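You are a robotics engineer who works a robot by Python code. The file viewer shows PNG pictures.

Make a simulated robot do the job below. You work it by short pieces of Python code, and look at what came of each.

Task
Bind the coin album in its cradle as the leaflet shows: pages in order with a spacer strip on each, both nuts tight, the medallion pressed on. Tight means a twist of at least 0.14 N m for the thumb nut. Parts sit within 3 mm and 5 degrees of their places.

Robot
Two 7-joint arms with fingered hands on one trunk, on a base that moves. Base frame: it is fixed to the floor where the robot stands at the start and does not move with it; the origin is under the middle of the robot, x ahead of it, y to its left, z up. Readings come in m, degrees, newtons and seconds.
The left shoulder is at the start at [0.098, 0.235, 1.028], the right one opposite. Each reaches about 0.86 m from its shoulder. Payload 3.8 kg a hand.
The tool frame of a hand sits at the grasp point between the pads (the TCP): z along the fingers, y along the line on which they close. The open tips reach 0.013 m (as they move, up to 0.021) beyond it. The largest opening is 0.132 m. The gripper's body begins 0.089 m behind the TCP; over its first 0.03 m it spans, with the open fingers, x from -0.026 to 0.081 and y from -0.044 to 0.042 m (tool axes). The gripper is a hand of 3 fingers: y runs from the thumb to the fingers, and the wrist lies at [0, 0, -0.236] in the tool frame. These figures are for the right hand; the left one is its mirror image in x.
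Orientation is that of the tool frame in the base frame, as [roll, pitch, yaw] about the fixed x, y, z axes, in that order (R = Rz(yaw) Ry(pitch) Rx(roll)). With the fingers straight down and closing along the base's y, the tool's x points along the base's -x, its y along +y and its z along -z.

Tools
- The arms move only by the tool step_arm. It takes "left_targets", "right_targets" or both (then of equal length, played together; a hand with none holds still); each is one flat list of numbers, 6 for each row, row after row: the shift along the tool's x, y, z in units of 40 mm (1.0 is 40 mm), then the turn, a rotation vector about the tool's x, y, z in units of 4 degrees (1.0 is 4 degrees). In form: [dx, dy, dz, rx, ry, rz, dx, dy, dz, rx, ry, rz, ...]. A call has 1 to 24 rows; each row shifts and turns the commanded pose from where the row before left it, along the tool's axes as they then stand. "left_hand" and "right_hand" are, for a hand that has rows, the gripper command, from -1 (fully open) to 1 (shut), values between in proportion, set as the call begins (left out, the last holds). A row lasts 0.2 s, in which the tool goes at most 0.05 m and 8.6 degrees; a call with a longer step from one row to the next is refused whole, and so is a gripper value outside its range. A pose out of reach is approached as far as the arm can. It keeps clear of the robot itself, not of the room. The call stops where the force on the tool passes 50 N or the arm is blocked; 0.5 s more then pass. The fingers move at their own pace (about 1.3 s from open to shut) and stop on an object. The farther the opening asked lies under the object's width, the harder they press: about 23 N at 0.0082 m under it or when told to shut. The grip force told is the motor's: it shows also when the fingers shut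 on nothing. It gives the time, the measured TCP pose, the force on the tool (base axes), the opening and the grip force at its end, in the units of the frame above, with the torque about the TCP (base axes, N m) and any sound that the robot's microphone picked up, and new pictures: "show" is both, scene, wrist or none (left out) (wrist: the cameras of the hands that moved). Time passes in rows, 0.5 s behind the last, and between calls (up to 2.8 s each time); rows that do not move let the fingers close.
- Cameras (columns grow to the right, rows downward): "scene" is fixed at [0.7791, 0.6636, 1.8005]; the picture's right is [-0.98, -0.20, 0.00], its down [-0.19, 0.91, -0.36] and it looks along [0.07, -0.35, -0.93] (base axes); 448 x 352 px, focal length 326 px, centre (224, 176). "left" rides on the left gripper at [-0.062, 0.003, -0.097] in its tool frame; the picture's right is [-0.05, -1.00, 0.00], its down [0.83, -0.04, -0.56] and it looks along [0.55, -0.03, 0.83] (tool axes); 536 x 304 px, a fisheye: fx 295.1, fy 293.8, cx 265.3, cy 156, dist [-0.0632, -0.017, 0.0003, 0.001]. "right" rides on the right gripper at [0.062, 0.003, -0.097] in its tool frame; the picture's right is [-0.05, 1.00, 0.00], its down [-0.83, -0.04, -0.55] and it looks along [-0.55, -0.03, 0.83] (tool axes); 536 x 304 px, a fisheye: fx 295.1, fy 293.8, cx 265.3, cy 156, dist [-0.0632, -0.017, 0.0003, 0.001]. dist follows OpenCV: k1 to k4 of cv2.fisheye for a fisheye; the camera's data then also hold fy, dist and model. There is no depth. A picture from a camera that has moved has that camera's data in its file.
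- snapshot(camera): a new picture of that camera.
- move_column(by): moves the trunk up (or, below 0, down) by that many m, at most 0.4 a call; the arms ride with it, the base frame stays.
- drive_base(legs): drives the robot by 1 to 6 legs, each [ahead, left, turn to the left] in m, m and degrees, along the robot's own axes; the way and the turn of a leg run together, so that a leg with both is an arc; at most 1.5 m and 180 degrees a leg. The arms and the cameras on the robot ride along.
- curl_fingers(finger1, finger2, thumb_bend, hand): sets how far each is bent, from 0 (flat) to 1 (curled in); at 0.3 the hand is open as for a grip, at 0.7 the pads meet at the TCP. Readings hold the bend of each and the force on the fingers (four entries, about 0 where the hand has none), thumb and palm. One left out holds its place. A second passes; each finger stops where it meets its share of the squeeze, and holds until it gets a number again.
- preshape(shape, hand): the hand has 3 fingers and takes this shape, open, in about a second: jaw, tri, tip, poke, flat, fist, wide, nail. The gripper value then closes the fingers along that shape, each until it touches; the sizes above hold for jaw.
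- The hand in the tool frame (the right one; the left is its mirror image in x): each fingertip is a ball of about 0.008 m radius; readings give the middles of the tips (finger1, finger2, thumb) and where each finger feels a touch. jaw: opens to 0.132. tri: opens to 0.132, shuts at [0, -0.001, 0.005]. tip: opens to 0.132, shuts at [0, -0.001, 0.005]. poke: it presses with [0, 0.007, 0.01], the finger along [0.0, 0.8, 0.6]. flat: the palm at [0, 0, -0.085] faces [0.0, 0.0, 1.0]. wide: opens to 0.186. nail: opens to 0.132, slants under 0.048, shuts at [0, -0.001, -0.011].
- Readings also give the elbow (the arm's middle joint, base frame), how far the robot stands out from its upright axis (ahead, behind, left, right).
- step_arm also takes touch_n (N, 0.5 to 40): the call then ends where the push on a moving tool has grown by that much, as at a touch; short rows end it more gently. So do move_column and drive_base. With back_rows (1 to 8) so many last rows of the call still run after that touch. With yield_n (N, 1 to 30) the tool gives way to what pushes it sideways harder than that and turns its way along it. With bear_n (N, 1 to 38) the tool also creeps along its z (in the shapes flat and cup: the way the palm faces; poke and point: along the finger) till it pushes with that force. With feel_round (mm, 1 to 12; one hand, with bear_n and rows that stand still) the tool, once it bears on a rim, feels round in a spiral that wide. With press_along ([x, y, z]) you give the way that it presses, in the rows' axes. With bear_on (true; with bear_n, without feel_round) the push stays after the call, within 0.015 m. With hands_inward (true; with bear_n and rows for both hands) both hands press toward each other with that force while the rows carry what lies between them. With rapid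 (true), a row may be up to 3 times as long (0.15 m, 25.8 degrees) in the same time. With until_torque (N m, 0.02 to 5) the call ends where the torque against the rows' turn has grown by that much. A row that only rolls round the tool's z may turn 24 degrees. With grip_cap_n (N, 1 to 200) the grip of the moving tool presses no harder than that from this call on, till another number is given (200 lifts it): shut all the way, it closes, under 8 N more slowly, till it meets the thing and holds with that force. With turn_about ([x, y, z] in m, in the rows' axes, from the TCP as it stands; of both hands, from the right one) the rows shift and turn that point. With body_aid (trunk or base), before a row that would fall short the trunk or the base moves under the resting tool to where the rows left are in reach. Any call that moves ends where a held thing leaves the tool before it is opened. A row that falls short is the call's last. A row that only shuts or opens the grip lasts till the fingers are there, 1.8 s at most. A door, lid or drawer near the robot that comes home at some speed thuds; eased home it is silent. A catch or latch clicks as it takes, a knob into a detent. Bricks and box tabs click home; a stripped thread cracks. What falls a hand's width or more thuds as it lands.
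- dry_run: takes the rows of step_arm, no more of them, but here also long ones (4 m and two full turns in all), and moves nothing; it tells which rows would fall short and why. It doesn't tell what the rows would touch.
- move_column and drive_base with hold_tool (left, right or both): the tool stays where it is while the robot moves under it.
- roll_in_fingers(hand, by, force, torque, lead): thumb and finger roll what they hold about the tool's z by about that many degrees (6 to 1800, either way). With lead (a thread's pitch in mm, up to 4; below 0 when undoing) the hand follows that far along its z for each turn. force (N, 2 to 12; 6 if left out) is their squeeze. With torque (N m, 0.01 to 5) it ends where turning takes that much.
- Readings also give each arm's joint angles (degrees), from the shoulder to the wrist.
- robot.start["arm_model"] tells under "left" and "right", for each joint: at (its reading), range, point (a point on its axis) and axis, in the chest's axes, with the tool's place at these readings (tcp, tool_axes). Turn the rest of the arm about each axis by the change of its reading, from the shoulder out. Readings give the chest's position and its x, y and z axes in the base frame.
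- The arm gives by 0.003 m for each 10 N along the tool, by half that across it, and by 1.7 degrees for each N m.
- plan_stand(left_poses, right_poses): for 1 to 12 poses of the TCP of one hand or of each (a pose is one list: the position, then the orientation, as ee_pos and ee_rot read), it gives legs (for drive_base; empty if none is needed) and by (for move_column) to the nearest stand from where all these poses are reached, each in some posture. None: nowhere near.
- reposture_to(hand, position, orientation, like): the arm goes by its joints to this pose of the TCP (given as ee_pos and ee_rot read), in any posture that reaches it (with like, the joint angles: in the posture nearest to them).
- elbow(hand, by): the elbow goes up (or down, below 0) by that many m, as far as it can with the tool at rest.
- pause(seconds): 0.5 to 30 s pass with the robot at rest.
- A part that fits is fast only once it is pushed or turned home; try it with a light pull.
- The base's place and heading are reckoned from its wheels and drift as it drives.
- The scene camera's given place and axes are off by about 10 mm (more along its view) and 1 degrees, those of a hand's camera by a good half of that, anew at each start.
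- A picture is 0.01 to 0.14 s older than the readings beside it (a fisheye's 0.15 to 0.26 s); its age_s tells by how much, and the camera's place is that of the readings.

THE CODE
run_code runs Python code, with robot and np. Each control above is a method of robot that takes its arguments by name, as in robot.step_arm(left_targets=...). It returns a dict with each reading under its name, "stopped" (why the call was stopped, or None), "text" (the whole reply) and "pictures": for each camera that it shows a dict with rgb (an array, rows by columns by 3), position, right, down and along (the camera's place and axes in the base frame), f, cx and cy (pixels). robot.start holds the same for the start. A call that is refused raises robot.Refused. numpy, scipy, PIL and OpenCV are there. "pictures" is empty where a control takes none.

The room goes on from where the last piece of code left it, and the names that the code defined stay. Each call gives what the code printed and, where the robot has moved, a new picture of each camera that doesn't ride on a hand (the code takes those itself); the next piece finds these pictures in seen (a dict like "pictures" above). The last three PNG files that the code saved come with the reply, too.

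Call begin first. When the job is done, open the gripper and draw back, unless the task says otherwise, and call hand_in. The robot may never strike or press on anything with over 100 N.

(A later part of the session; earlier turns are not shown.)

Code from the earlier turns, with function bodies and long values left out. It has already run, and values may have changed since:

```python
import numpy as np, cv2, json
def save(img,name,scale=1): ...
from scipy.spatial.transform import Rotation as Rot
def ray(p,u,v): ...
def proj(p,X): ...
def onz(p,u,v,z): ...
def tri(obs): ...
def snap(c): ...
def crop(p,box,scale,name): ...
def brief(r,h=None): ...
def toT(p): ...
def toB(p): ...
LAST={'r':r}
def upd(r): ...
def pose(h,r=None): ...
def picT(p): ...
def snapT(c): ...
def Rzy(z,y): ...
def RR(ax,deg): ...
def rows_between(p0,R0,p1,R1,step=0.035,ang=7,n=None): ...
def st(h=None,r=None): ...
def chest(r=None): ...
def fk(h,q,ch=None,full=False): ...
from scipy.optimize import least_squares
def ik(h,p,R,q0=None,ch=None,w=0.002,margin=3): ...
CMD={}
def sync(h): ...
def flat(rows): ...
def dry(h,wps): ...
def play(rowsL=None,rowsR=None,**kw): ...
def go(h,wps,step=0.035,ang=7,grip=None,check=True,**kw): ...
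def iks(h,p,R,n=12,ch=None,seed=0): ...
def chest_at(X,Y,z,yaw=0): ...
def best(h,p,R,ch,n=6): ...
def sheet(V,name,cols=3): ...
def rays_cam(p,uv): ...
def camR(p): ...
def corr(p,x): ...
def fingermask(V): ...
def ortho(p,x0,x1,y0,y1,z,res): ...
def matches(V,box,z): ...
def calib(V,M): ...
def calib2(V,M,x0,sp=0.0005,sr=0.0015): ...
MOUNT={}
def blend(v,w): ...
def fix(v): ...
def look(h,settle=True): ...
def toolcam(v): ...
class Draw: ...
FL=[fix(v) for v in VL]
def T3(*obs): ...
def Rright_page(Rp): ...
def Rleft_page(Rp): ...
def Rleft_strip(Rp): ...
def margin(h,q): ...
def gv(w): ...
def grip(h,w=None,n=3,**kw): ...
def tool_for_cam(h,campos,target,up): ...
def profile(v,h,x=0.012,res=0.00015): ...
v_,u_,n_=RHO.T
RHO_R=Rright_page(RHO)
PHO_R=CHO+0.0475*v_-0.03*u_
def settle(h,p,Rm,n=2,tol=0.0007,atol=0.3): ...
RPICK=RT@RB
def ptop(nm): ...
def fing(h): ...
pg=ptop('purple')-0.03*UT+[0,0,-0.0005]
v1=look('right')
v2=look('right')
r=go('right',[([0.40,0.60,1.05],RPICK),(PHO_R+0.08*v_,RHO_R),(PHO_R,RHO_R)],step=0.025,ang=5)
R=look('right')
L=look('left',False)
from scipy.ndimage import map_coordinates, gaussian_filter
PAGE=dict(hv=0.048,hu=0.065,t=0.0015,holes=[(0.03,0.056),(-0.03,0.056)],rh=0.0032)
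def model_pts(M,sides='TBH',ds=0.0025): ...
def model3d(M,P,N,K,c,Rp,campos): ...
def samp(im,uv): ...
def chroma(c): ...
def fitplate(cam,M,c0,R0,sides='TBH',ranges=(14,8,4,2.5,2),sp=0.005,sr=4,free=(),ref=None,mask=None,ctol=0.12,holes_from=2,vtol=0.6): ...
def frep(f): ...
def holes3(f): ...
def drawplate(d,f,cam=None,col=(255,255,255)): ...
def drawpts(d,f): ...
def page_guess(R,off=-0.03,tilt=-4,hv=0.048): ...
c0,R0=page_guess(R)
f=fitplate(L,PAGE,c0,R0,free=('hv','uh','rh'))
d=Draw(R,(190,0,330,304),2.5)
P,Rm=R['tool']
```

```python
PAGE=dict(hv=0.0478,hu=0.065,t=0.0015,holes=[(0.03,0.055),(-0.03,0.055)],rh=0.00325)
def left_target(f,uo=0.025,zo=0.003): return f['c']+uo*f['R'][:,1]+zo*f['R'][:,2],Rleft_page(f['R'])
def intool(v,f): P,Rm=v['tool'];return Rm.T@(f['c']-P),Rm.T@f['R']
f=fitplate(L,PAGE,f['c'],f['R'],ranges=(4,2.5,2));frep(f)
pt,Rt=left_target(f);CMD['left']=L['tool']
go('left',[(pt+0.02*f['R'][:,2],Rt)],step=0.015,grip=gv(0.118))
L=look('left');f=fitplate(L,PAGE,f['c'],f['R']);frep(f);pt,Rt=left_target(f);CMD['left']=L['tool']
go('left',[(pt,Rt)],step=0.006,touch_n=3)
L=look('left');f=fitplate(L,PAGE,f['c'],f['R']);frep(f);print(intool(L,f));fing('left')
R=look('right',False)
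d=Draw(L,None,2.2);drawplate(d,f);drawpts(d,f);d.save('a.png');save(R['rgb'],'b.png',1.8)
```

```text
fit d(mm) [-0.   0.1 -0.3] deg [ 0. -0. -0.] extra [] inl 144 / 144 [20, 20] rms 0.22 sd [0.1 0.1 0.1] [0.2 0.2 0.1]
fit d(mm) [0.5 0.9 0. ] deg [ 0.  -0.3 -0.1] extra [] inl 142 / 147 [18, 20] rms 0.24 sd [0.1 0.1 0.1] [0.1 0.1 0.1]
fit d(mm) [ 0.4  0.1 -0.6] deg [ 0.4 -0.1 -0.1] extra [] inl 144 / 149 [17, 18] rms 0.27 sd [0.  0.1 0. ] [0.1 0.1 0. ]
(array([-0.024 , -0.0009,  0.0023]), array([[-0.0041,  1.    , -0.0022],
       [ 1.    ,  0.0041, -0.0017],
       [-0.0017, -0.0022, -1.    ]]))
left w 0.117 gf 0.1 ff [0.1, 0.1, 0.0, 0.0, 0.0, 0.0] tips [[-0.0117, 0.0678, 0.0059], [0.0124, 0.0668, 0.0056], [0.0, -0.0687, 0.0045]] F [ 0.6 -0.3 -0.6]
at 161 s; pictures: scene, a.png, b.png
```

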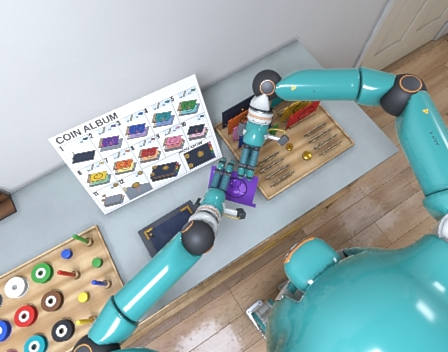

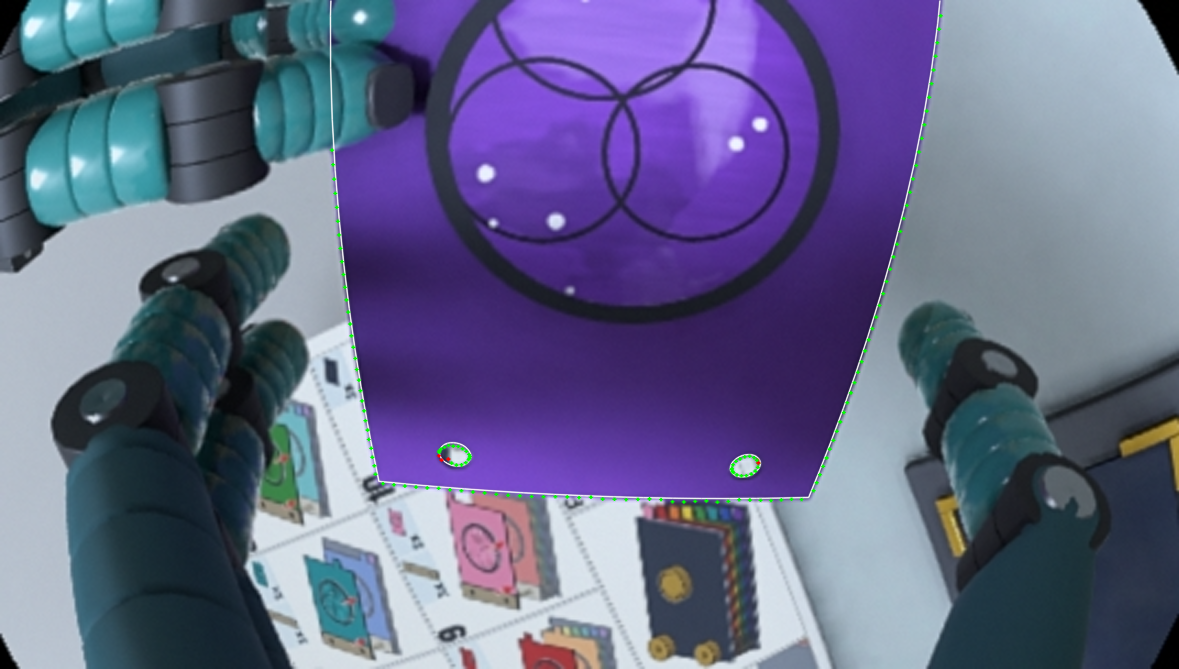

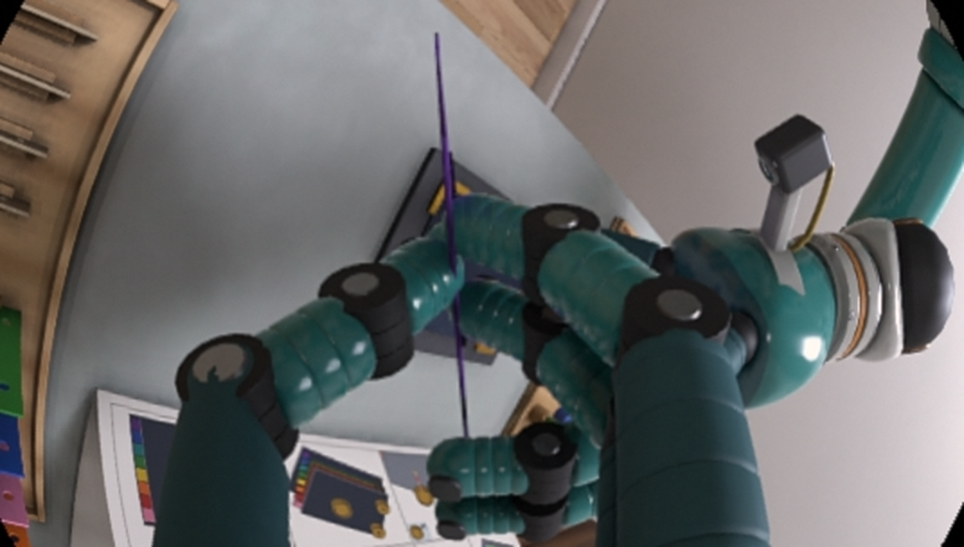

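```python
r=grip('left',None,n=5,grip_cap_n=10);fing('left');fing('right');print(r.get('left_touch'),r['stopped'])
L=look('left');f=fitplate(L,PAGE,f['c'],f['R'],ranges=(8,4,2.5,2));frep(f);print(intool(L,f));fing('left')
d=Draw(L,None,2.0);drawplate(d,f);d.save('a.png')
```

```text
left w 0.0865 gf 10.1 ff [4.5, 4.3, 0.0, 0.0, 9.6, 0.0] tips [[-0.0129, 0.0509, 0.0047], [0.0126, 0.0503, 0.0052], [0.0007, -0.0543, 0.0038]] F [ 0.2 -0.2 -0.5]
right w 0.0002 gf 22.5 ff [9.5, 12.1, 0.0, 0.0, 20.5, 0.0] tips [[0.0113, 0.0059, 0.0049], [-0.0116, 0.007, 0.004], [-0.0004, -0.0056, 0.0022]] F [-0.9  0.8  1.6]
[[-0.0121, 0.047, 0.0003], [0.0111, 0.0472, -0.0024], [-0.001, -0.0486, 0.0023]] None
fit d(mm) [0.4 0.2 0.9] deg [ 3.9 -2.4 -0.2] extra [] inl 135 / 139 [20, 20] rms 0.27 sd [0.  0.1 0. ] [0.1 0.1 0. ]
(array([-0.024 , -0.0004,  0.0011]), array([[-0.0096,  0.9975, -0.0707],
       [ 0.9989,  0.0063, -0.0464],
       [-0.0458, -0.071 , -0.9964]]))
left w 0.0856 gf 9.9 ff [4.4, 4.1, 0.1, 0.1, 9.3, 0.1] tips [[-0.0129, 0.0509, 0.0047], [0.0126, 0.0503, 0.0052], [0.0007, -0.0543, 0.0038]] F [ 0.8 -0.1 -0.7]
at 164 s; pictures: scene, a.png
```

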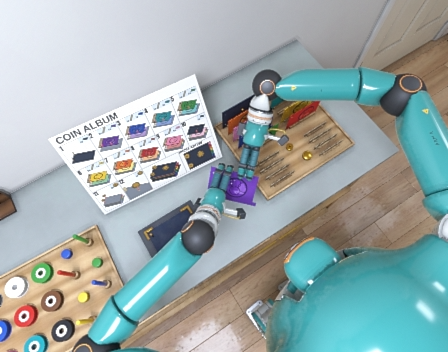

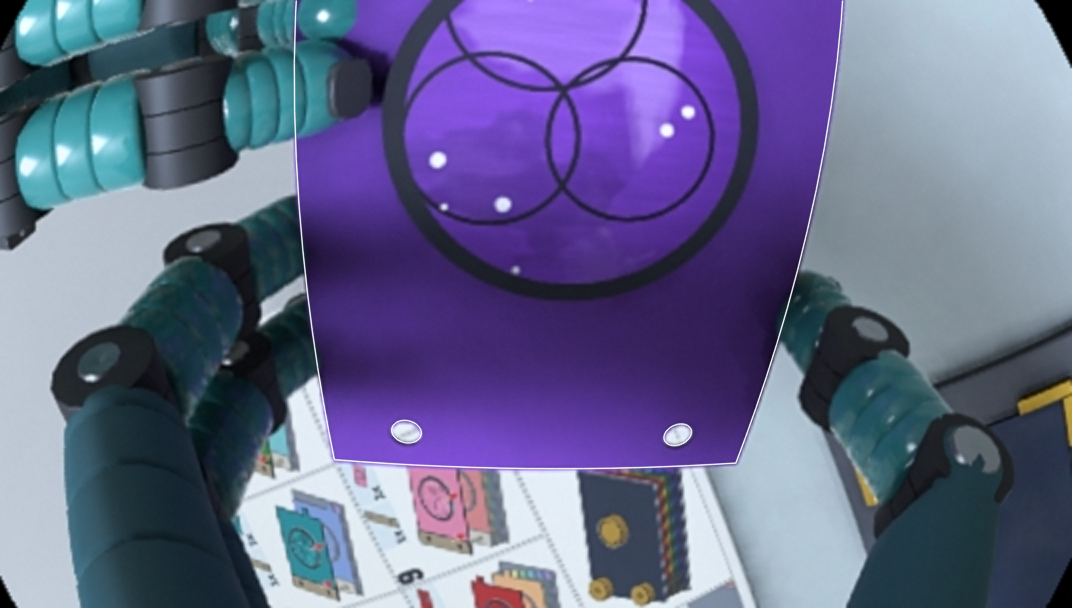

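```python
def ang(Rm): return np.degrees(Rot.from_matrix(np.array([[0,1,0],[1,0,0],[0,0,-1.]]).T@Rm).as_rotvec()).round(1)
for i in range(4):
    upd(robot.pause(seconds=1.0))
    L=look('left');f=fitplate(L,PAGE,f['c'],f['R'],ranges=(6,3,2));a,b=intool(L,f);print(a,ang(b),LAST['r'].get('left_touch'));fing('left')
```

```text
[-0.024  -0.0003  0.001 ] [ 5.1 -3.2 -0.5] [[-0.0113, 0.0476, -0.0012], [0.0109, 0.047, -0.004], [-0.0003, -0.0485, 0.0016]]
left w 0.0849 gf 9.8 ff [4.3, 4.0, 0.0, 0.0, 9.3, 0.1] tips [[-0.0132, 0.0496, 0.0051], [0.0126, 0.0503, 0.0052], [0.0007, -0.0543, 0.0038]] F [ 1.5 -0.1  0.8]
[-0.024  -0.0003  0.001 ] [ 5.2 -3.3 -0.5] [[-0.012, 0.0472, -0.0014], [0.011, 0.0472, -0.0042], [-0.0003, -0.0488, 0.0021]]
left w 0.0848 gf 10.2 ff [4.4, 3.9, 0.0, 0.0, 9.3, 0.0] tips [[-0.0132, 0.0496, 0.0051], [0.0126, 0.0503, 0.0052], [0.0007, -0.0543, 0.0038]] F [ 0.3 -0.8 -0.7]
[-0.024  -0.0002  0.0011] [ 5.2 -3.6 -0.6] [[-0.0119, 0.0474, -0.0013], [0.0113, 0.0476, -0.0036], [0.0, -0.0477, 0.0016]]
left w 0.0852 gf 9.4 ff [4.9, 3.8, 0.1, 0.0, 9.9, 0.1] tips [[-0.0132, 0.0496, 0.0051], [0.0121, 0.0498, 0.0065], [0.0007, -0.0543, 0.0038]] F [ 0.7 -0.4  0.5]
[-0.024  -0.0002  0.0011] [ 5.2 -3.6 -0.6] [[-0.012, 0.047, -0.0018], [0.0109, 0.0482, -0.0042], [0.0001, -0.048, 0.0018]]
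left w 0.0852 gf 10.1 ff [5.0, 3.8, 0.0, 0.0, 9.8, 0.1] tips [[-0.0132, 0.0496, 0.0051], [0.0121, 0.0498, 0.0065], [0.0007, -0.0543, 0.0038]] F [ 0.9 -0.4 -0.2]
at 170 s; pictures: scene
```

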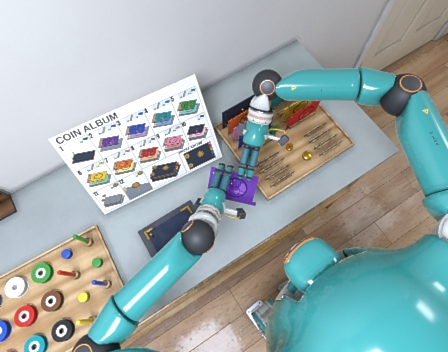

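```python
def track(n=1,dt=0.5,rng=(8,4,2.5,2),**kw):
    global L,f
    for i in range(n):
        if dt>0.5: upd(robot.pause(seconds=dt-0.5))
        a,b=intool(L,f);L=look('left');P,Rm=L['tool'];f=fitplate(L,f['M'],P+Rm@a,Rm@b,ranges=rng,**kw);a,b=intool(L,f)
        r=LAST['r'];print('in hand',(a*1000).round(1),ang(b),'inl',f['n'],f['nh'],'w',r['left_width'],'ff',r['left_finger forces'],'touch z',[t[2] if t else None for t in r.get('left_touch',[])])
r=grip('right',0.014,n=3);fing('right');track(3,1.0)
```

```text
right w 0.0152 gf 0.0 ff [0.0, 0.1, 0.0, 0.0, 0.1, 0.0] tips [[0.0124, 0.0149, 0.005], [-0.0117, 0.0147, 0.0048], [0.0002, -0.0163, 0.0035]] F [-0.   0.3 -0.2]
in hand [-26.2   7.6   4.9] [13.1 -1.   3.3] inl 37 [0, 0] w 0.0752 ff [5.0, 4.7, 0.0, 0.0, 10.3, 0.0] touch z [-0.0161, -0.023, 0.0024]
in hand [-31.8   7.5   3.9] [18.1 -4.2  0.4] inl 54 [0, 0] w 0.0752 ff [5.0, 4.9, 0.0, 0.0, 10.4, 0.0] touch z [-0.0148, -0.023, 0.0017]
in hand [-31.8   7.5   3.9] [18.1 -4.2  0.4] inl 54 [0, 0] w 0.0752 ff [4.9, 4.8, 0.0, 0.0, 10.5, 0.0] touch z [-0.0148, -0.0222, 0.0023]
at 175 s; pictures: scene
```

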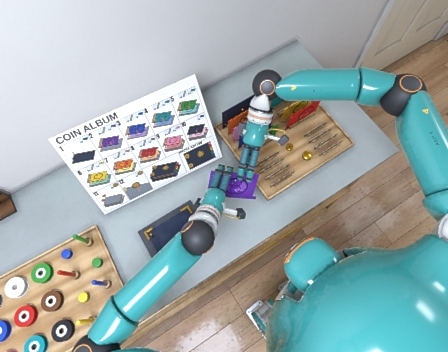

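```python
R=look('right',False);fing('left');fing('right');print(LAST['r']['left_touch'])
save(L['rgb'],'a.png',2);save(R['rgb'],'b.png',2)
```

```text
left w 0.0752 gf 10.1 ff [4.9, 4.8, 0.0, 0.0, 10.5, 0.0] tips [[-0.0119, 0.0446, 0.0057], [0.0117, 0.0441, 0.0048], [0.0004, -0.0501, 0.0038]] F [ 0.1  0.8 -0.2]
right w 0.0152 gf 0.1 ff [0.0, 0.1, 0.0, 0.0, 0.0, 0.1] tips [[0.0124, 0.0149, 0.005], [-0.0117, 0.0147, 0.0048], [0.0002, -0.0163, 0.0035]] F [ 1.3 -0.1  0.1]
[[-0.0119, 0.0502, -0.0148], [0.0115, 0.0503, -0.0222], [-0.0001, -0.0441, 0.0023]]
at 175 s; pictures: a.png, b.png
```

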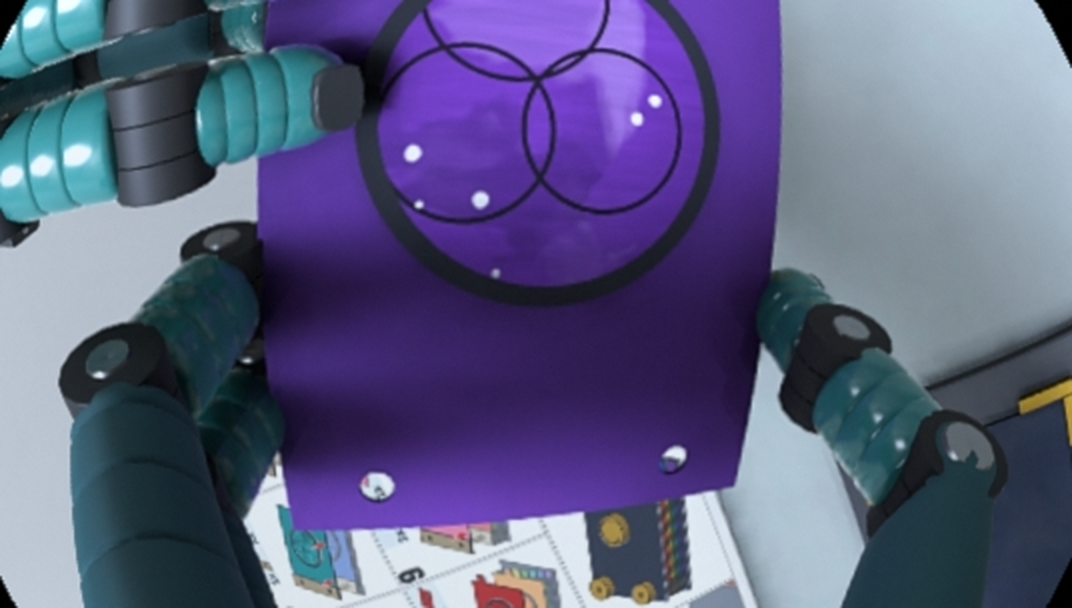

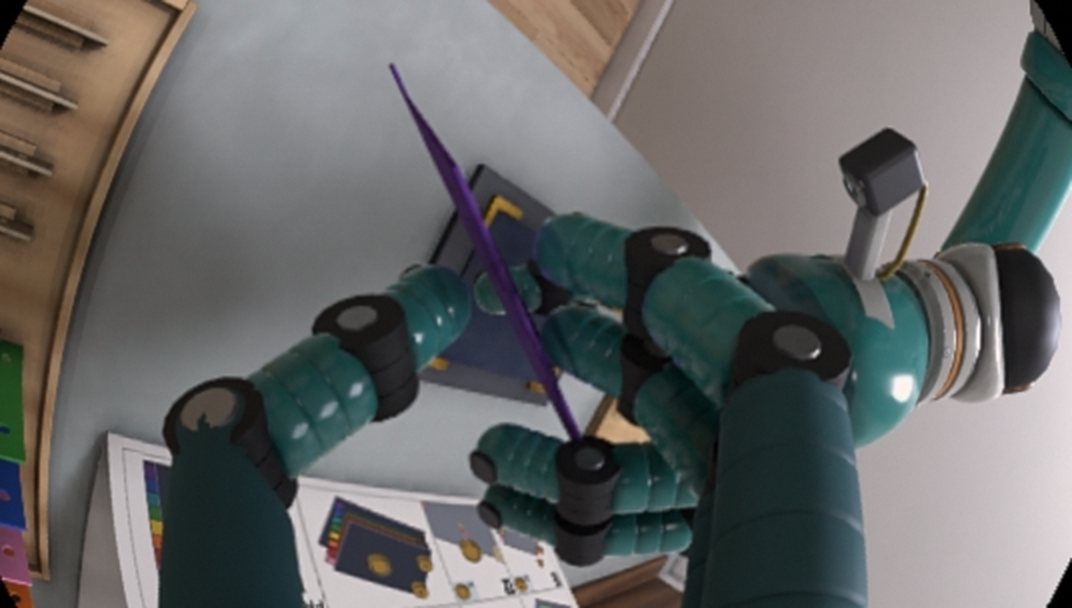

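```python
grip('right',0.028,n=3)
L=look('left');tc=np.array(LAST['r']['left_touch']);P,Rm=L['tool']
uu=tc[1]-tc[0];uu/=np.linalg.norm(uu);vv=(tc[0]+tc[1])/2-tc[2];vv-=uu*(vv@uu);vv/=np.linalg.norm(vv)
Rp=np.column_stack([vv,uu,np.cross(vv,uu)]);cc=((tc[0]+tc[1])/2+tc[2])/2-0.025*uu
f=fitplate(L,PAGE,P+Rm@cc,Rm@Rp,ranges=(20,14,8,4,2.5,2),sr=8);frep(f);a,b=intool(L,f);print(a,ang(b))
R=look('right',False);print(intool(R,f))
d=Draw(L,None,1.6);drawplate(d,f);drawpts(d,f);d2=Draw(R,None,1.6);drawplate(d2,f);save(np.vstack([d.im,d2.im]),'a.png')
```

```text
fit d(mm) [ 0.2 -0.8  1.1] deg [-1.  -0.4 -0.6] extra [] inl 127 / 133 [19, 17] rms 0.24 sd [0.  0.1 0.1] [0.1 0.1 0. ]
[-0.025   0.0039 -0.0005] [ 18.2 -12.9  -1. ]
(array([-0.0296, -0.0006,  0.0399]), array([[ 0.0387, -0.9542,  0.2968],
       [ 0.2974,  0.2945,  0.9082],
       [-0.954 ,  0.0532,  0.2952]]))
at 177 s; pictures: scene, a.png
```

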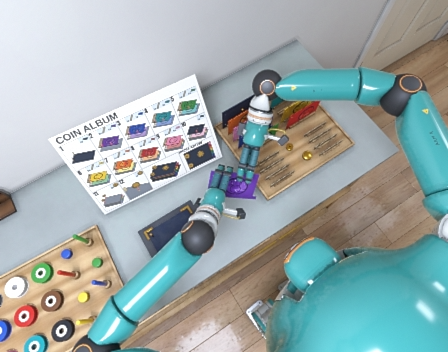

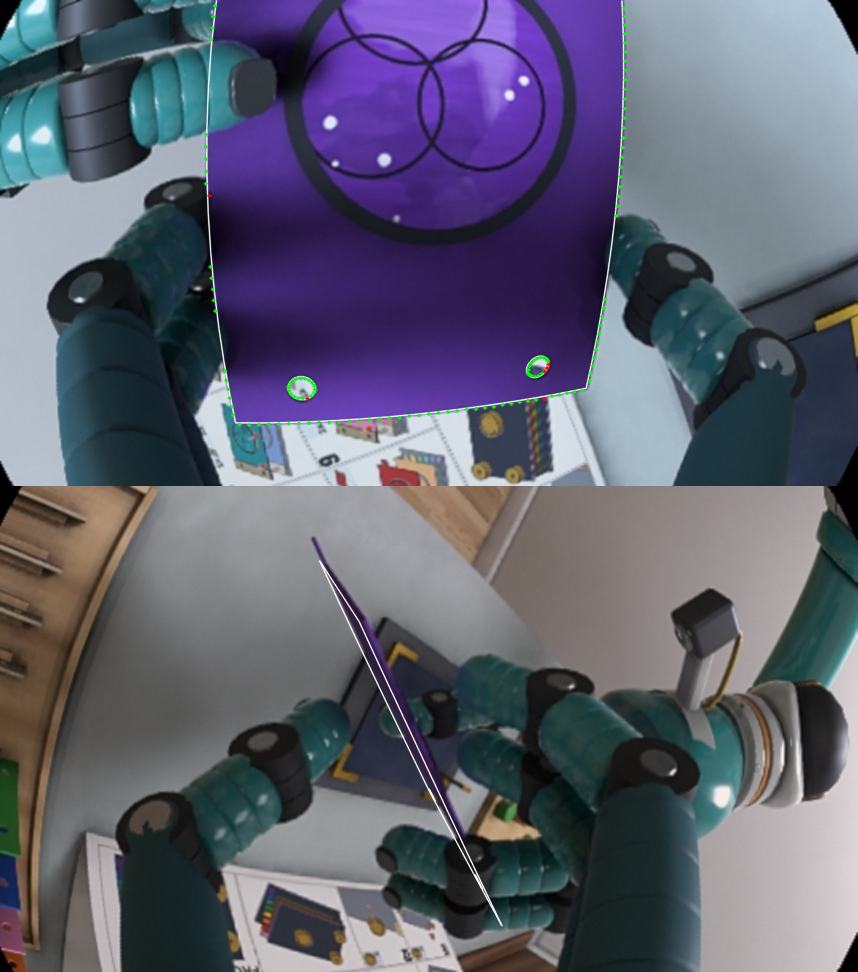

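```python
Rg=Rright_page(f['R']@RR([0,1,0],3.5));pgr=f['c']+(0.048-0.007)*f['R'][:,0]-0.031*f['R'][:,1]+0.0008*f['R'][:,2]-0.004*Rg[:,2]
CMD['right']=R['tool'];print(pgr-R['tool'][0])
go('right',[(pgr,Rg)],step=0.004,ang=2.5,touch_n=3);fing('right');fing('left')
R=look('right');print(intool(R,f));track(1)
d2=Draw(R,None,1.6);drawplate(d2,f);d=Draw(L,None,1.6);save(np.vstack([d.im,d2.im]),'a.png')
```

```text
[-0.0013 -0.0014  0.0061]
right w 0.027 gf 0.1 ff [0.0, 0.1, 0.0, 0.0, 0.1, 0.1] tips [[0.0121, 0.0216, 0.0051], [-0.0126, 0.0221, 0.0045], [-0.0001, -0.0229, 0.0039]] F [ 0.3 -0.1  0.5]
left w 0.0752 gf 10.3 ff [5.1, 4.8, 0.0, 0.1, 10.5, 0.0] tips [[-0.0119, 0.0446, 0.0057], [0.0117, 0.0441, 0.0048], [0.0004, -0.0501, 0.0038]] F [-0.   0.6 -0.2]
(array([-0.0316, -0.0039,  0.0448]), array([[ 0.002 , -1.    ,  0.0038],
       [ 0.0634,  0.004 ,  0.998 ],
       [-0.998 , -0.0017,  0.0634]]))
in hand [-25.    3.9  -0.5] [ 18.2 -12.9  -1. ] inl 127 [19, 17] w 0.0752 ff [5.0, 4.8, 0.1, 0.1, 10.3, 0.0] touch z [-0.015, -0.0226, 0.0012]
at 180 s; pictures: scene, a.png
```

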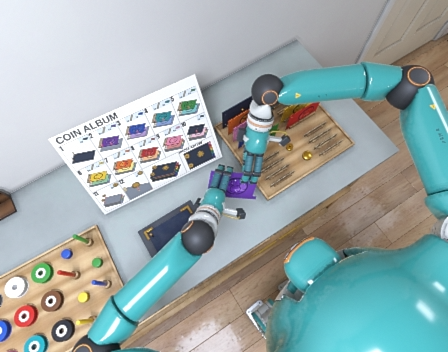

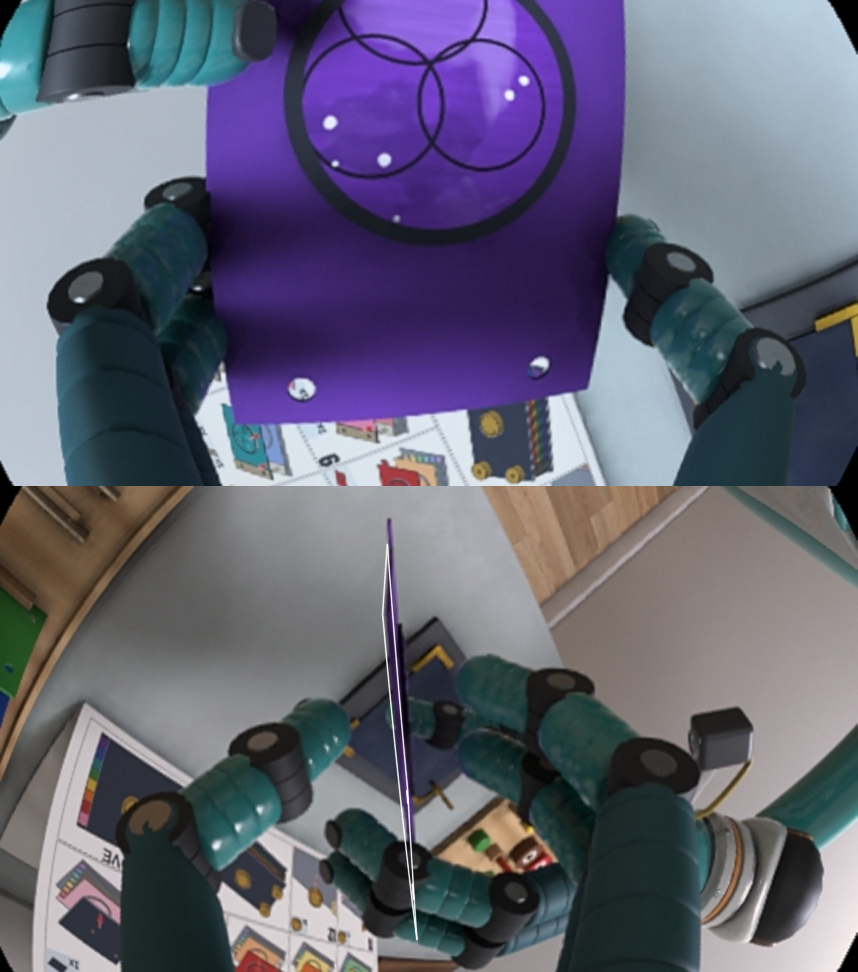

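```python
r=grip('right',None,n=5,grip_cap_n=200);fing('right');print(r.get('right_touch'));track(1)
ff=r['right_finger forces']
assert min(ff[0],ff[1],ff[4])>4
r=grip('left',0.132,n=5);fing('left');fing('right');print(r.get('right_touch'))
track(1,rng=(14,8,4,2.5,2))
R=look('right',False);print(intool(R,f))
```

```text
right w 0.0 gf 22.9 ff [10.1, 10.0, 0.0, 0.0, 19.9, 0.1] tips [[0.0121, 0.0045, 0.0051], [-0.012, 0.005, 0.005], [-0.0001, -0.0069, 0.0029]] F [ 0.5  0.5 -0.5]
[[0.0108, -0.0002, 0.0039], [-0.0122, -0.0002, 0.004], [0.0002, -0.0024, 0.0027]]
in hand [-25.2   4.3  -0.7] [ 18.7 -13.5  -0.8] inl 125 [19, 16] w 0.0749 ff [5.7, 4.7, 0.0, 0.1, 9.9, 0.0] touch z [-0.0154, -0.0224, 0.0015]
left w 0.132 gf 0.1 ff [0.0, 0.1, 0.0, 0.0, 0.0, 0.0] tips [[-0.0122, 0.074, 0.0053], [0.0112, 0.0735, 0.0049], [0.0004, -0.076, 0.0037]] F [-0.2 -0.2 -0.9]
right w 0.0 gf 23.3 ff [10.2, 9.8, 0.0, 0.0, 20.2, 0.1] tips [[0.0121, 0.0045, 0.0051], [-0.012, 0.005, 0.005], [-0.0001, -0.0069, 0.0029]] F [ 0.1  0.1 -0.6]
[[0.0112, 0.0005, 0.0045], [-0.0122, 0.0001, 0.0032], [0.0005, -0.0018, 0.0031]]
in hand [-24.9   5.3   0.4] [ 18.4 -14.8  -0.9] inl 147 [20, 17] w 0.132 ff [0.0, 0.1, 0.1, 0.0, 0.0, 0.1] touch z []
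(array([-0.0314, -0.005 ,  0.0434]), array([[-0.0046, -0.9999,  0.0092],
       [ 0.0963,  0.0088,  0.9953],
       [-0.9953,  0.0055,  0.0963]]))
at 185 s; pictures: scene
```

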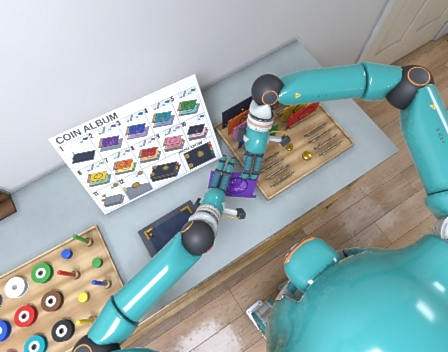

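```python
B0=np.array([[0,1,0],[1,0,0],[0,0,-1.]])
def hand_for(f,a,b=B0):
    Rh=f['R']@b.T;return f['c']-Rh@np.array(a),Rh
def refit(rng=(8,4,2.5,2),**kw):
    global L,f
    L=look('left');f=fitplate(L,f['M'],f['c'],f['R'],ranges=rng,**kw);return f
def servo_left(a,b=B0,n=3,tol=0.0005,atol=0.5,**kw):
    for i in range(n):
        pt,Rt=hand_for(f,a,b);P,Rm=L['tool']
        if np.linalg.norm(pt-P)<tol and np.degrees(Rot.from_matrix(Rt@Rm.T).magnitude())<atol: break
        CMD['left']=L['tool'];r=go('left',[(pt,Rt)],step=0.008,ang=3,touch_n=3,check=False)
        refit(**kw)
        if r['stopped']: break
    x,y=intool(L,f);print('servo: in hand',(x*1000).round(1),np.degrees(Rot.from_matrix(b.T@y).as_rotvec()).round(1),'inl',f['n'],f['nh'],'rms %.2f'%f['rms'])
inR=intool(R,f)
CMD['left']=L['tool'];go('left',[(L['tool'][0]-0.06*L['tool'][1][:,2],None)],step=0.015)
CMD['right']=R['tool'];go('right',[(PHO_R,RHO_R)],step=0.02,ang=3)
R=look('right');f['c']=R['tool'][0]+R['tool'][1]@inR[0];f['R']=R['tool'][1]@inR[1];refit((14,8,4,2.5,2));frep(f)
AP=np.array([-0.025,0.010,0.005])
servo_left(AP+[0,0,0.02],n=1);servo_left(AP)
r=grip('left',None,n=6,grip_cap_n=6);fing('left');fing('right');print(r['left_bend']);track(3,1.0)
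d=Draw(L,None,1.8);drawplate(d,f);d.save('a.png')
```

```text
fit d(mm) [ 0.3 -0.9 -0.5] deg [-0.6 -0.7 -0.3] extra [] inl 145 / 150 [17, 20] rms 0.26 sd [0.1 0.1 0.1] [0.2 0.2 0.1]
servo: in hand [-26.2   9.7  26.4] [ 0.1  0.  -0.1] inl 134 [12, 19] rms 0.26
servo: in hand [-24.5  10.4   4.5] [-0.2 -0.2  0.3] inl 143 [16, 20] rms 0.29
left w 0.0973 gf 6.3 ff [2.3, 2.3, 0.1, 0.0, 2.1, 0.0] tips [[-0.012, 0.0594, 0.0056], [0.0117, 0.0571, 0.0046], [0.0, -0.0528, 0.0041]] F [ 1.  -1.7  1.4]
right w 0.0 gf 23.1 ff [11.4, 10.4, 0.0, 0.0, 21.4, 0.0] tips [[0.0122, 0.0043, 0.0034], [-0.012, 0.005, 0.005], [0.0, -0.0075, 0.0029]] F [-2.1  0.7  0.3]
[0.39, 0.4, 0.42]
in hand [-28.5   6.6   3.1] [2.1 0.3 4.7] inl 131 [19, 17] w 0.0973 ff [2.5, 2.4, 0.0, 0.0, 2.1, 0.0] touch z [0.0047, 0.0024, 0.0038]
in hand [-28.5   6.6   3.1] [2.1 0.3 4.7] inl 129 [18, 18] w 0.0973 ff [2.6, 2.3, 0.1, 0.0, 2.1, 0.1] touch z [0.0043, 0.0032, 0.0031]
in hand [-28.5   6.6   3.1] [2.1 0.3 4.7] inl 130 [19, 17] w 0.0973 ff [2.5, 2.3, 0.1, 0.1, 2.2, 0.0] touch z [0.0037, 0.0031, 0.0023]
at 203 s; pictures: scene, a.png
```

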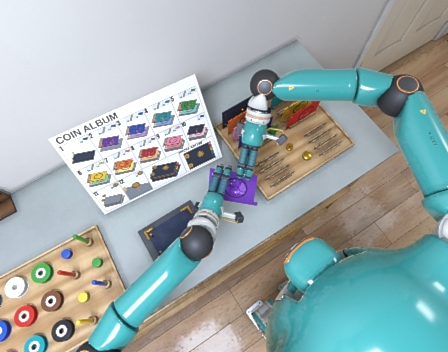

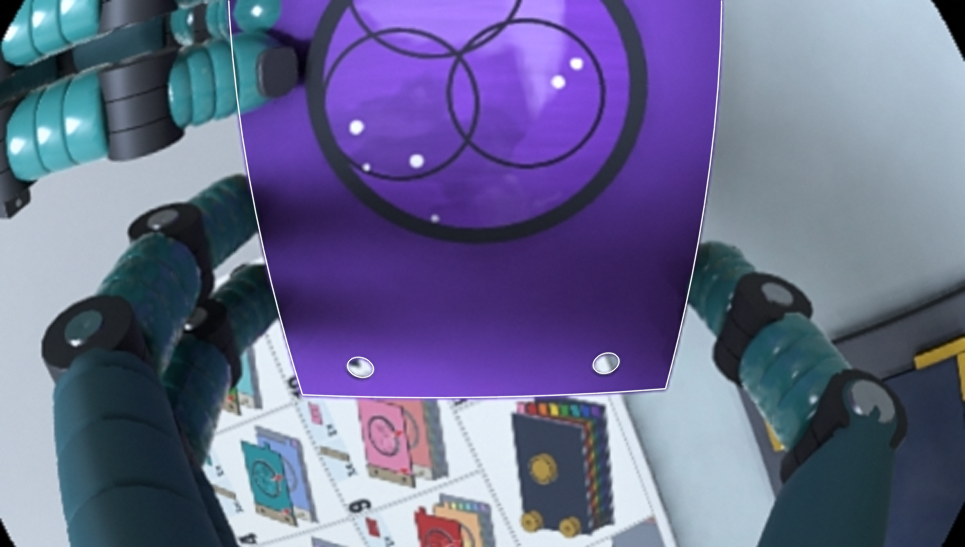

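```python
r=grip('right',0.012,n=3);fing('right');track(4,1.0,rng=(14,8,4,2.5,2));fing('left')
```

```text
right w 0.0125 gf 0.2 ff [0.0, 0.0, 0.0, 0.0, 0.0, 0.0] tips [[0.0119, 0.0132, 0.0049], [-0.0121, 0.0137, 0.0053], [0.0, -0.0152, 0.0047]] F [-0.8 -0.5  0.7]
in hand [-28.5   5.2   2.5] [2.  0.3 4.1] inl 126 [16, 18] w 0.0958 ff [1.8, 2.0, 0.0, 0.1, 4.1, 0.0] touch z [0.0026, 0.0027, 0.0017]
in hand [-28.5   5.2   2.5] [2.  0.3 4.1] inl 127 [16, 18] w 0.0958 ff [1.8, 1.9, 0.0, 0.0, 4.1, 0.0] touch z [0.0029, 0.0029, 0.0021]
in hand [-28.5   5.2   2.5] [2.  0.3 4.1] inl 127 [16, 18] w 0.0958 ff [1.8, 2.0, 0.0, 0.1, 4.2, 0.0] touch z [0.0039, 0.0031, 0.002]
in hand [-28.5   5.2   2.5] [2.  0.3 4.1] inl 127 [16, 18] w 0.0958 ff [1.7, 2.1, 0.1, 0.0, 4.0, 0.1] touch z [0.0035, 0.0024, 0.0021]
left w 0.0958 gf 6.4 ff [1.7, 2.1, 0.1, 0.0, 4.0, 0.1] tips [[-0.0118, 0.0578, 0.0057], [0.0124, 0.0563, 0.006], [0.0, -0.0528, 0.0041]] F [-0.4  0.4 -0.1]
at 209 s; pictures: scene
```

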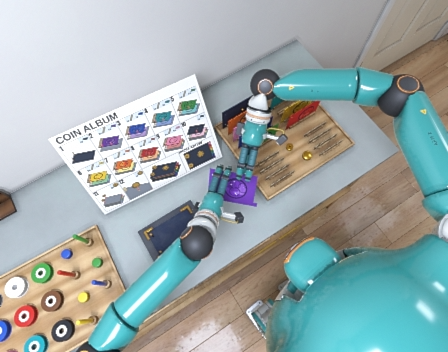

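```python
grip('right',0.03,n=2)
go('right',[(PHO_R+0.05*v_,RHO_R),([0.40,0.62,1.05],RPICK)],step=0.02)
track(1)
RC=RR([0,0,1],-1.4);PM=np.array([0.3470,1.1062,0.8513]);POSTS=np.array([PM+0.03*RC[:,0],PM-0.03*RC[:,0]])
def place_pose(dz,du=0,dv=0):
    a,b=intool(L,f);uh=f['M']['holes'][0][1]
    c=PM+[0,0,dz]+(du-uh)*RC[:,1]+dv*RC[:,0];Rh=RC@b.T;return c-Rh@a,Rh
CMD['left']=L['tool']
p1,R1=place_pose(0.09,-0.06);p2,_=place_pose(0.03,-0.02);p3,_=place_pose(0.006,-0.02)
go('left',[(p1,R1),(p2,R1)],step=0.018,ang=4);track(1)
CMD['left']=L['tool'];go('left',[place_pose(0.006,-0.02)],step=0.008);track(1);st('left')
print(holes3(f)-POSTS)
def drawposts(d,col=(255,0,255)):
    for p in POSTS:
        d.circ(p,0.0015,col=col);d.circ(p-[0,0,0.0388],0.002,col=col)
d=Draw(L,(140,130,400,290),5);drawplate(d,f);drawposts(d);d.save('a.png')
```

```text
in hand [-28.5   5.6   2.5] [2.4 0.4 4.1] inl 132 [16, 20] w 0.0952 ff [2.3, 1.8, 0.1, 0.0, 4.3, 0.0] touch z [0.0028, 0.0015, 0.0028]
in hand [-28.4   5.7   3. ] [3.7 0.3 4. ] inl 144 [20, 20] w 0.095 ff [2.3, 1.7, 0.0, 0.0, 4.0, 0.1] touch z [0.0035, 0.0021, 0.0021]
in hand [-29.2   5.3   2.1] [3.6 0.2 3.9] inl 132 [16, 16] w 0.095 ff [2.3, 1.7, 0.0, 0.0, 4.0, 0.1] touch z [0.0029, 0.0018, 0.002]
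left p [0.3428 1.0599 0.857 ] z [ 0.004 -0.069 -0.998] y [ 0.995 -0.095  0.01 ] F [-0.6  0.9  0. ] w 0.095 gf 6.5 q [62.6, 63.2, -58.9, 106.5, -100.3, 82.7, -130.5] stop: None
[[-0.0002 -0.0208  0.0055]
 [-0.0002 -0.0206  0.0052]]
at 220 s; pictures: scene, a.png
```

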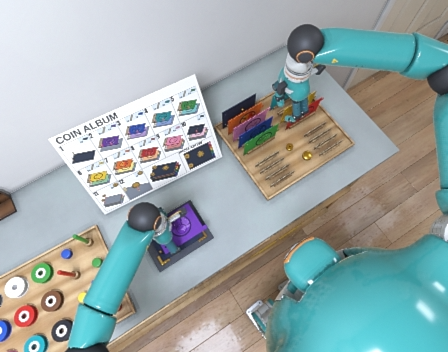

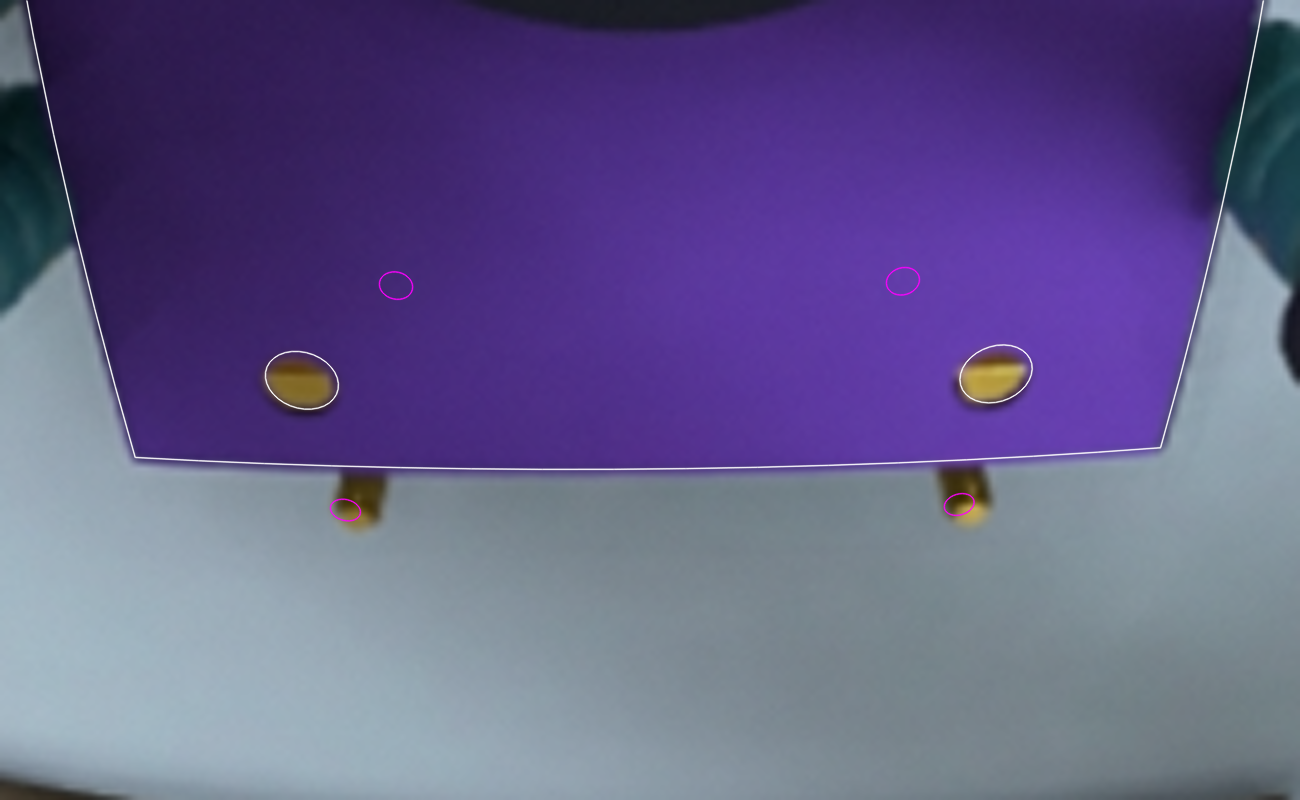

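```python
def fitposts(v,P0=None,length=0.005):
    """fit the two post tips (common shift + yaw) to their outline against the pale counter"""
    P0=POSTS if P0 is None else P0
    im=gaussian_filter(v['rgb'].astype(float),(0.5,0.5,0));G=(im[...,0]-im[...,2])/(im.sum(-1)/3+40)
    Gs=lambda uv:map_coordinates(G,[uv[...,1],uv[...,0]],order=1,mode='nearest')
    def outline(p):
        d=v['position']-p;a0=np.arctan2(-d[1],-d[0]);X=[];N=[]
        for a in a0+np.radians(np.arange(-70,71,14)):
            e=np.array([np.cos(a),np.sin(a),0]);X.append(p+0.0018*e-[0,0,0.0002]);N.append(e)
        for s in(-1,1):
            e=np.array([np.cos(a0+s*np.pi/2),np.sin(a0+s*np.pi/2),0])
            for z in np.linspace(0.001,length,5): X.append(p+0.0021*e-[0,0,z]);N.append(e)
        X=np.array(X);uv=proj(v,X);n=proj(v,X+np.array(N)*1e-4)-uv;n/=np.linalg.norm(n,axis=1,keepdims=True);return uv,n
    out=[];scs=[]
    for p in P0:
        uv,n=outline(p)
        def score(d): q=uv+d;return np.minimum(Gs(q-0.9*n),0.25).mean()-np.minimum(Gs(q+0.9*n),0.25).mean()
        d=np.zeros(2)
        for stp,k in((1,8),(0.25,5),(0.08,4)):
            g=[d+stp*np.array([i,j]) for i in range(-k,k+1) for j in range(-k,k+1)];sc=[score(x) for x in g];d=g[int(np.argmax(sc))]
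        out.append(proj(v,p)+d);scs.append(round(max(sc),2))
    return np.array(out),scs
def posts_from(v,**kw):
    uv,sc=fitposts(v,**kw);Q=np.array([onz(v,*q,PM[2]) for q in uv]);sp=np.linalg.norm(Q[0]-Q[1])
    Qs=v['position']+(Q-v['position'])*0.06/sp
    return Q,Qs,sc,uv
Q,Qs,sc,uv=posts_from(L);print((Q-POSTS)*1000,(Qs-POSTS)*1000,sc,d.px(uv))
for v in FL[1:]:
    try:
        Q_,Qs_,sc,uv=posts_from(v);print(((Q_-POSTS)*1000).round(1).tolist(),sc)
    except Exception as e: print(e)
```

```text
[[-0.8314  1.3731  0.    ]
 [-1.478   1.7705  0.    ]] [[-1.1652  0.2915  1.1124]
 [-1.1548  0.6687  1.1124]] [np.float64(0.26), np.float64(0.26)] [[355.3726 519.6624]
 [971.2455 515.7492]]
[[-0.1, 1.3, 0.0], [-0.6, 1.6, 0.0]] [np.float64(0.23), np.float64(0.2)]
[[-0.6, 2.3, 0.0], [-0.7, 2.6, 0.0]] [np.float64(0.19), np.float64(0.19)]
[[-1.1, 0.8, 0.0], [-7.2, 1.7, 0.0]] [np.float64(0.21), np.float64(0.14)]
[[-0.5, 1.6, 0.0], [-0.1, 1.4, 0.0]] [np.float64(0.18), np.float64(0.21)]
[[-0.4, 1.3, 0.0], [-0.6, 0.9, 0.0]] [np.float64(0.27), np.float64(0.28)]
[[-0.9, 4.5, 0.0], [2.4, -3.2, 0.0]] [np.float64(0.18), np.float64(0.15)]
[[0.8, 0.7, 0.0], [-1.2, 1.4, 0.0]] [np.float64(0.2), np.float64(0.19)]
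[[-0.2, 1.7, 0.0], [-0.8, 1.3, 0.0]] [np.float64(0.19), np.float64(0.21)]
[[0.4, 1.2, 0.0], [0.4, 1.7, 0.0]] [np.float64(0.21), np.float64(0.19)]
at 220 s; pictures: none, as the robot has not moved
```

```python
PM=np.array([0.3466,1.1064,0.8525]);POSTS=np.array([PM+0.03*RC[:,0],PM-0.03*RC[:,0]])
Q,Qs,sc,uv=posts_from(L);print(((Q-POSTS)*1000).round(1),((Qs-POSTS)*1000).round(1),sc)
off=Q.mean(0)-PM
pt,Rt=place_pose(0.003);CMD['left']=L['tool'];go('left',[(pt+off,Rt)],step=0.005,check=False);track(1)
print(((holes3(f)-POSTS)*1000).round(1),off*1000)
def holeview(name='a.png',k=10,w=22):
    out=[]
    for hh,p in zip(holes3(f),POSTS):
        u=proj(L,hh).astype(int);d=Draw(L,(u[0]-w,u[1]-w+6,u[0]+w,u[1]+w-6),k);raw=d.im.copy()
        d.circ(hh,f['M']['rh'],f['R'][:,2],(255,255,255));d.circ([hh[0],hh[1],PM[2]],0.0018,col=(0,255,0));d.circ(p,0.0018,col=(255,0,255))
        out.append(np.vstack([raw,d.im]))
    save(np.hstack(out),name)
holeview()
```

```text
[[-0.8 -0.   0. ]
 [-0.7  0.4  0. ]] [[-0.8  0.1 -0.1]
 [-0.7  0.5 -0.1]] [np.float64(0.26), np.float64(0.26)]
in hand [-28.5   5.8   2.9] [3.7 0.3 4.1] inl 134 [19, 20] w 0.095 ff [2.4, 1.6, 0.0, 0.0, 4.2, 0.1] touch z [0.0029, 0.0015, 0.0027]
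[[-2.3  0.8  2.4]
 [-2.3  0.4  2.8]] [-0.7556  0.1724  0.    ]
at 222 s; pictures: scene, a.png
```

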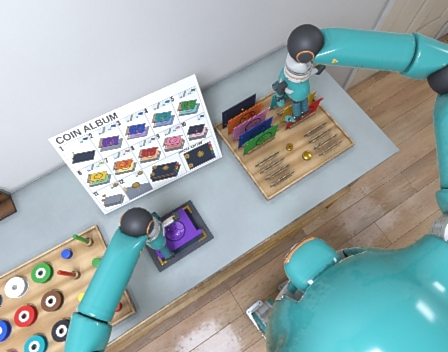

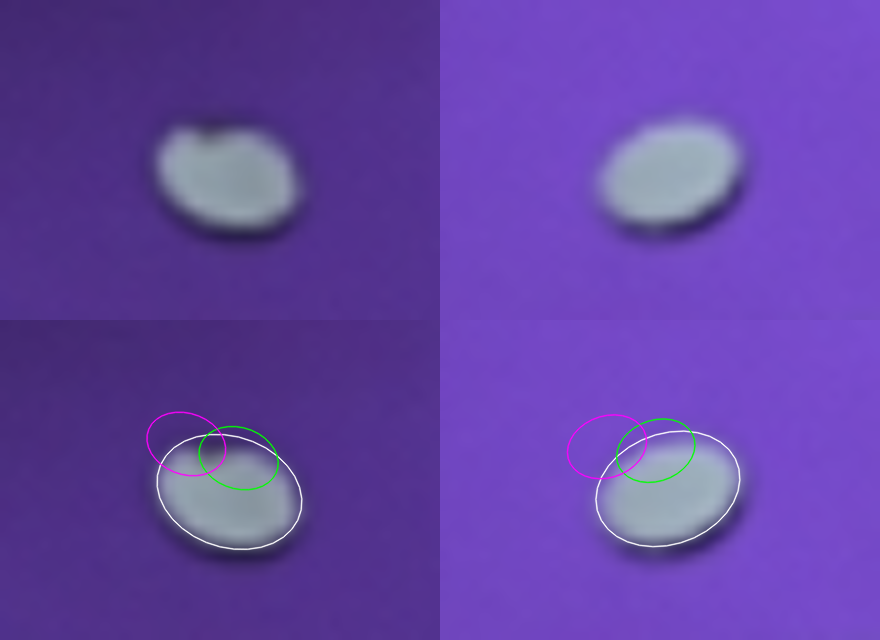

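```python
Lprev=d.v
save(np.vstack([Lprev['rgb'],L['rgb']]),'a.png',1.8)
def fkpose(h,r=None):
    r=r or LAST['r'];return fk(h,r[h+'_joint angles'],chest(r))
raw=L['raw'];mp,mR=MOUNT['left'];Rt_=camR(raw)@mR.T
print('cam',raw['position']-Rt_@mp,'ee',raw['tcp'][0],'fk',fkpose('left')[0],'cmd',CMD['left'][0])
```

```text
cam [0.34   1.0805 0.8558] ee [0.3402 1.0814 0.8565] fk [0.3407 1.0823 0.8563] cmd [0.342  1.0812 0.8558]
at 222 s; pictures: a.png
```

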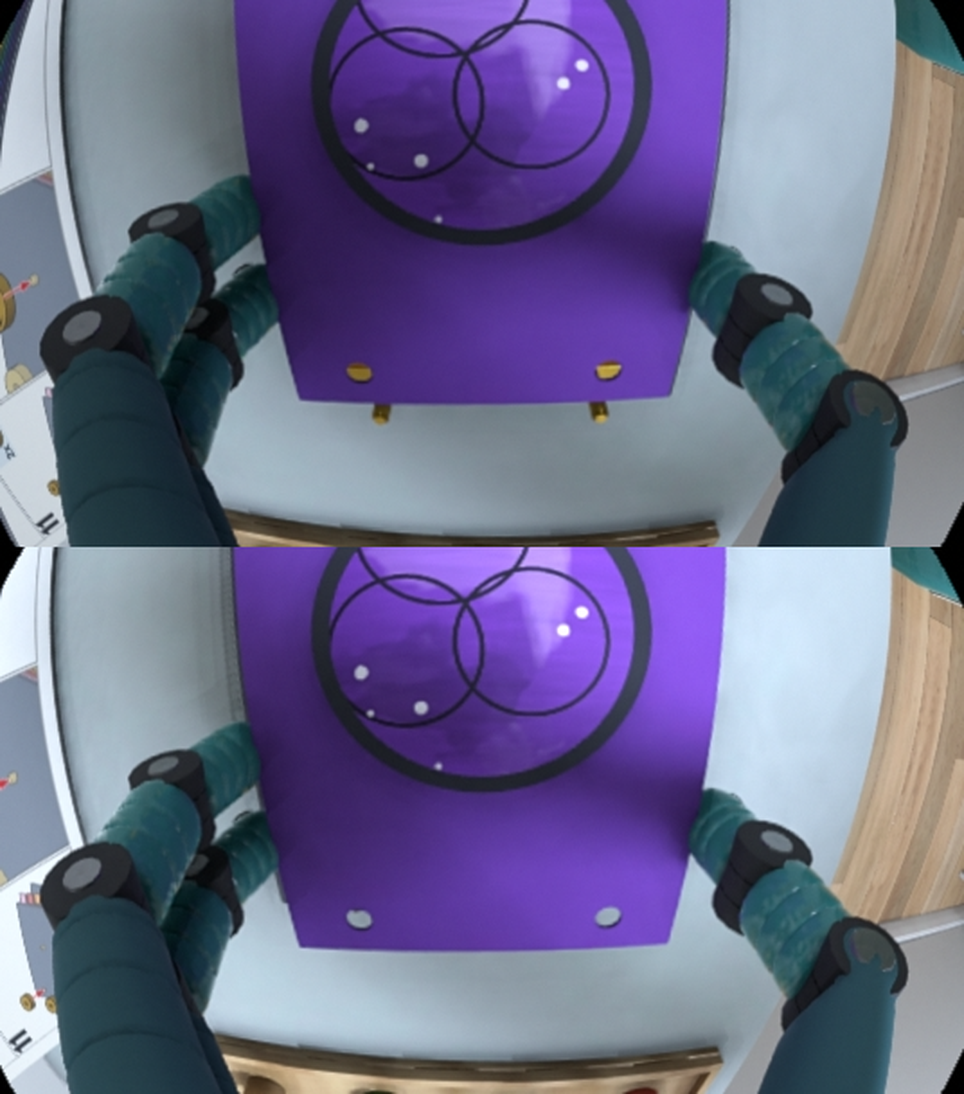

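```python
def nudge(h,d,rot=None,**kw):
    p,Rm=CMD[h];return go(h,[(p+np.array(d,float),Rm if rot is None else rot@Rm)],check=False,**{'step':0.005,**kw})
p0=L['tool'][0];nudge('left',[0.0013,-0.0037,0]);track(1);print((L['tool'][0]-p0)*1000,((holes3(f)-POSTS)*1000).round(1));holeview()
```

```text
in hand [-28.3   5.4   2.6] [ 3.3 -0.   3.8] inl 131 [15, 13] w 0.095 ff [2.2, 1.8, 0.1, 0.0, 4.1, 0.0] touch z [0.003, 0.0021, 0.0021]
[ 2.4284 -3.0486  0.2589] [[ 0.1 -2.2  2.7]
 [ 0.  -2.4  2.8]]
at 223 s; pictures: scene, a.png
```

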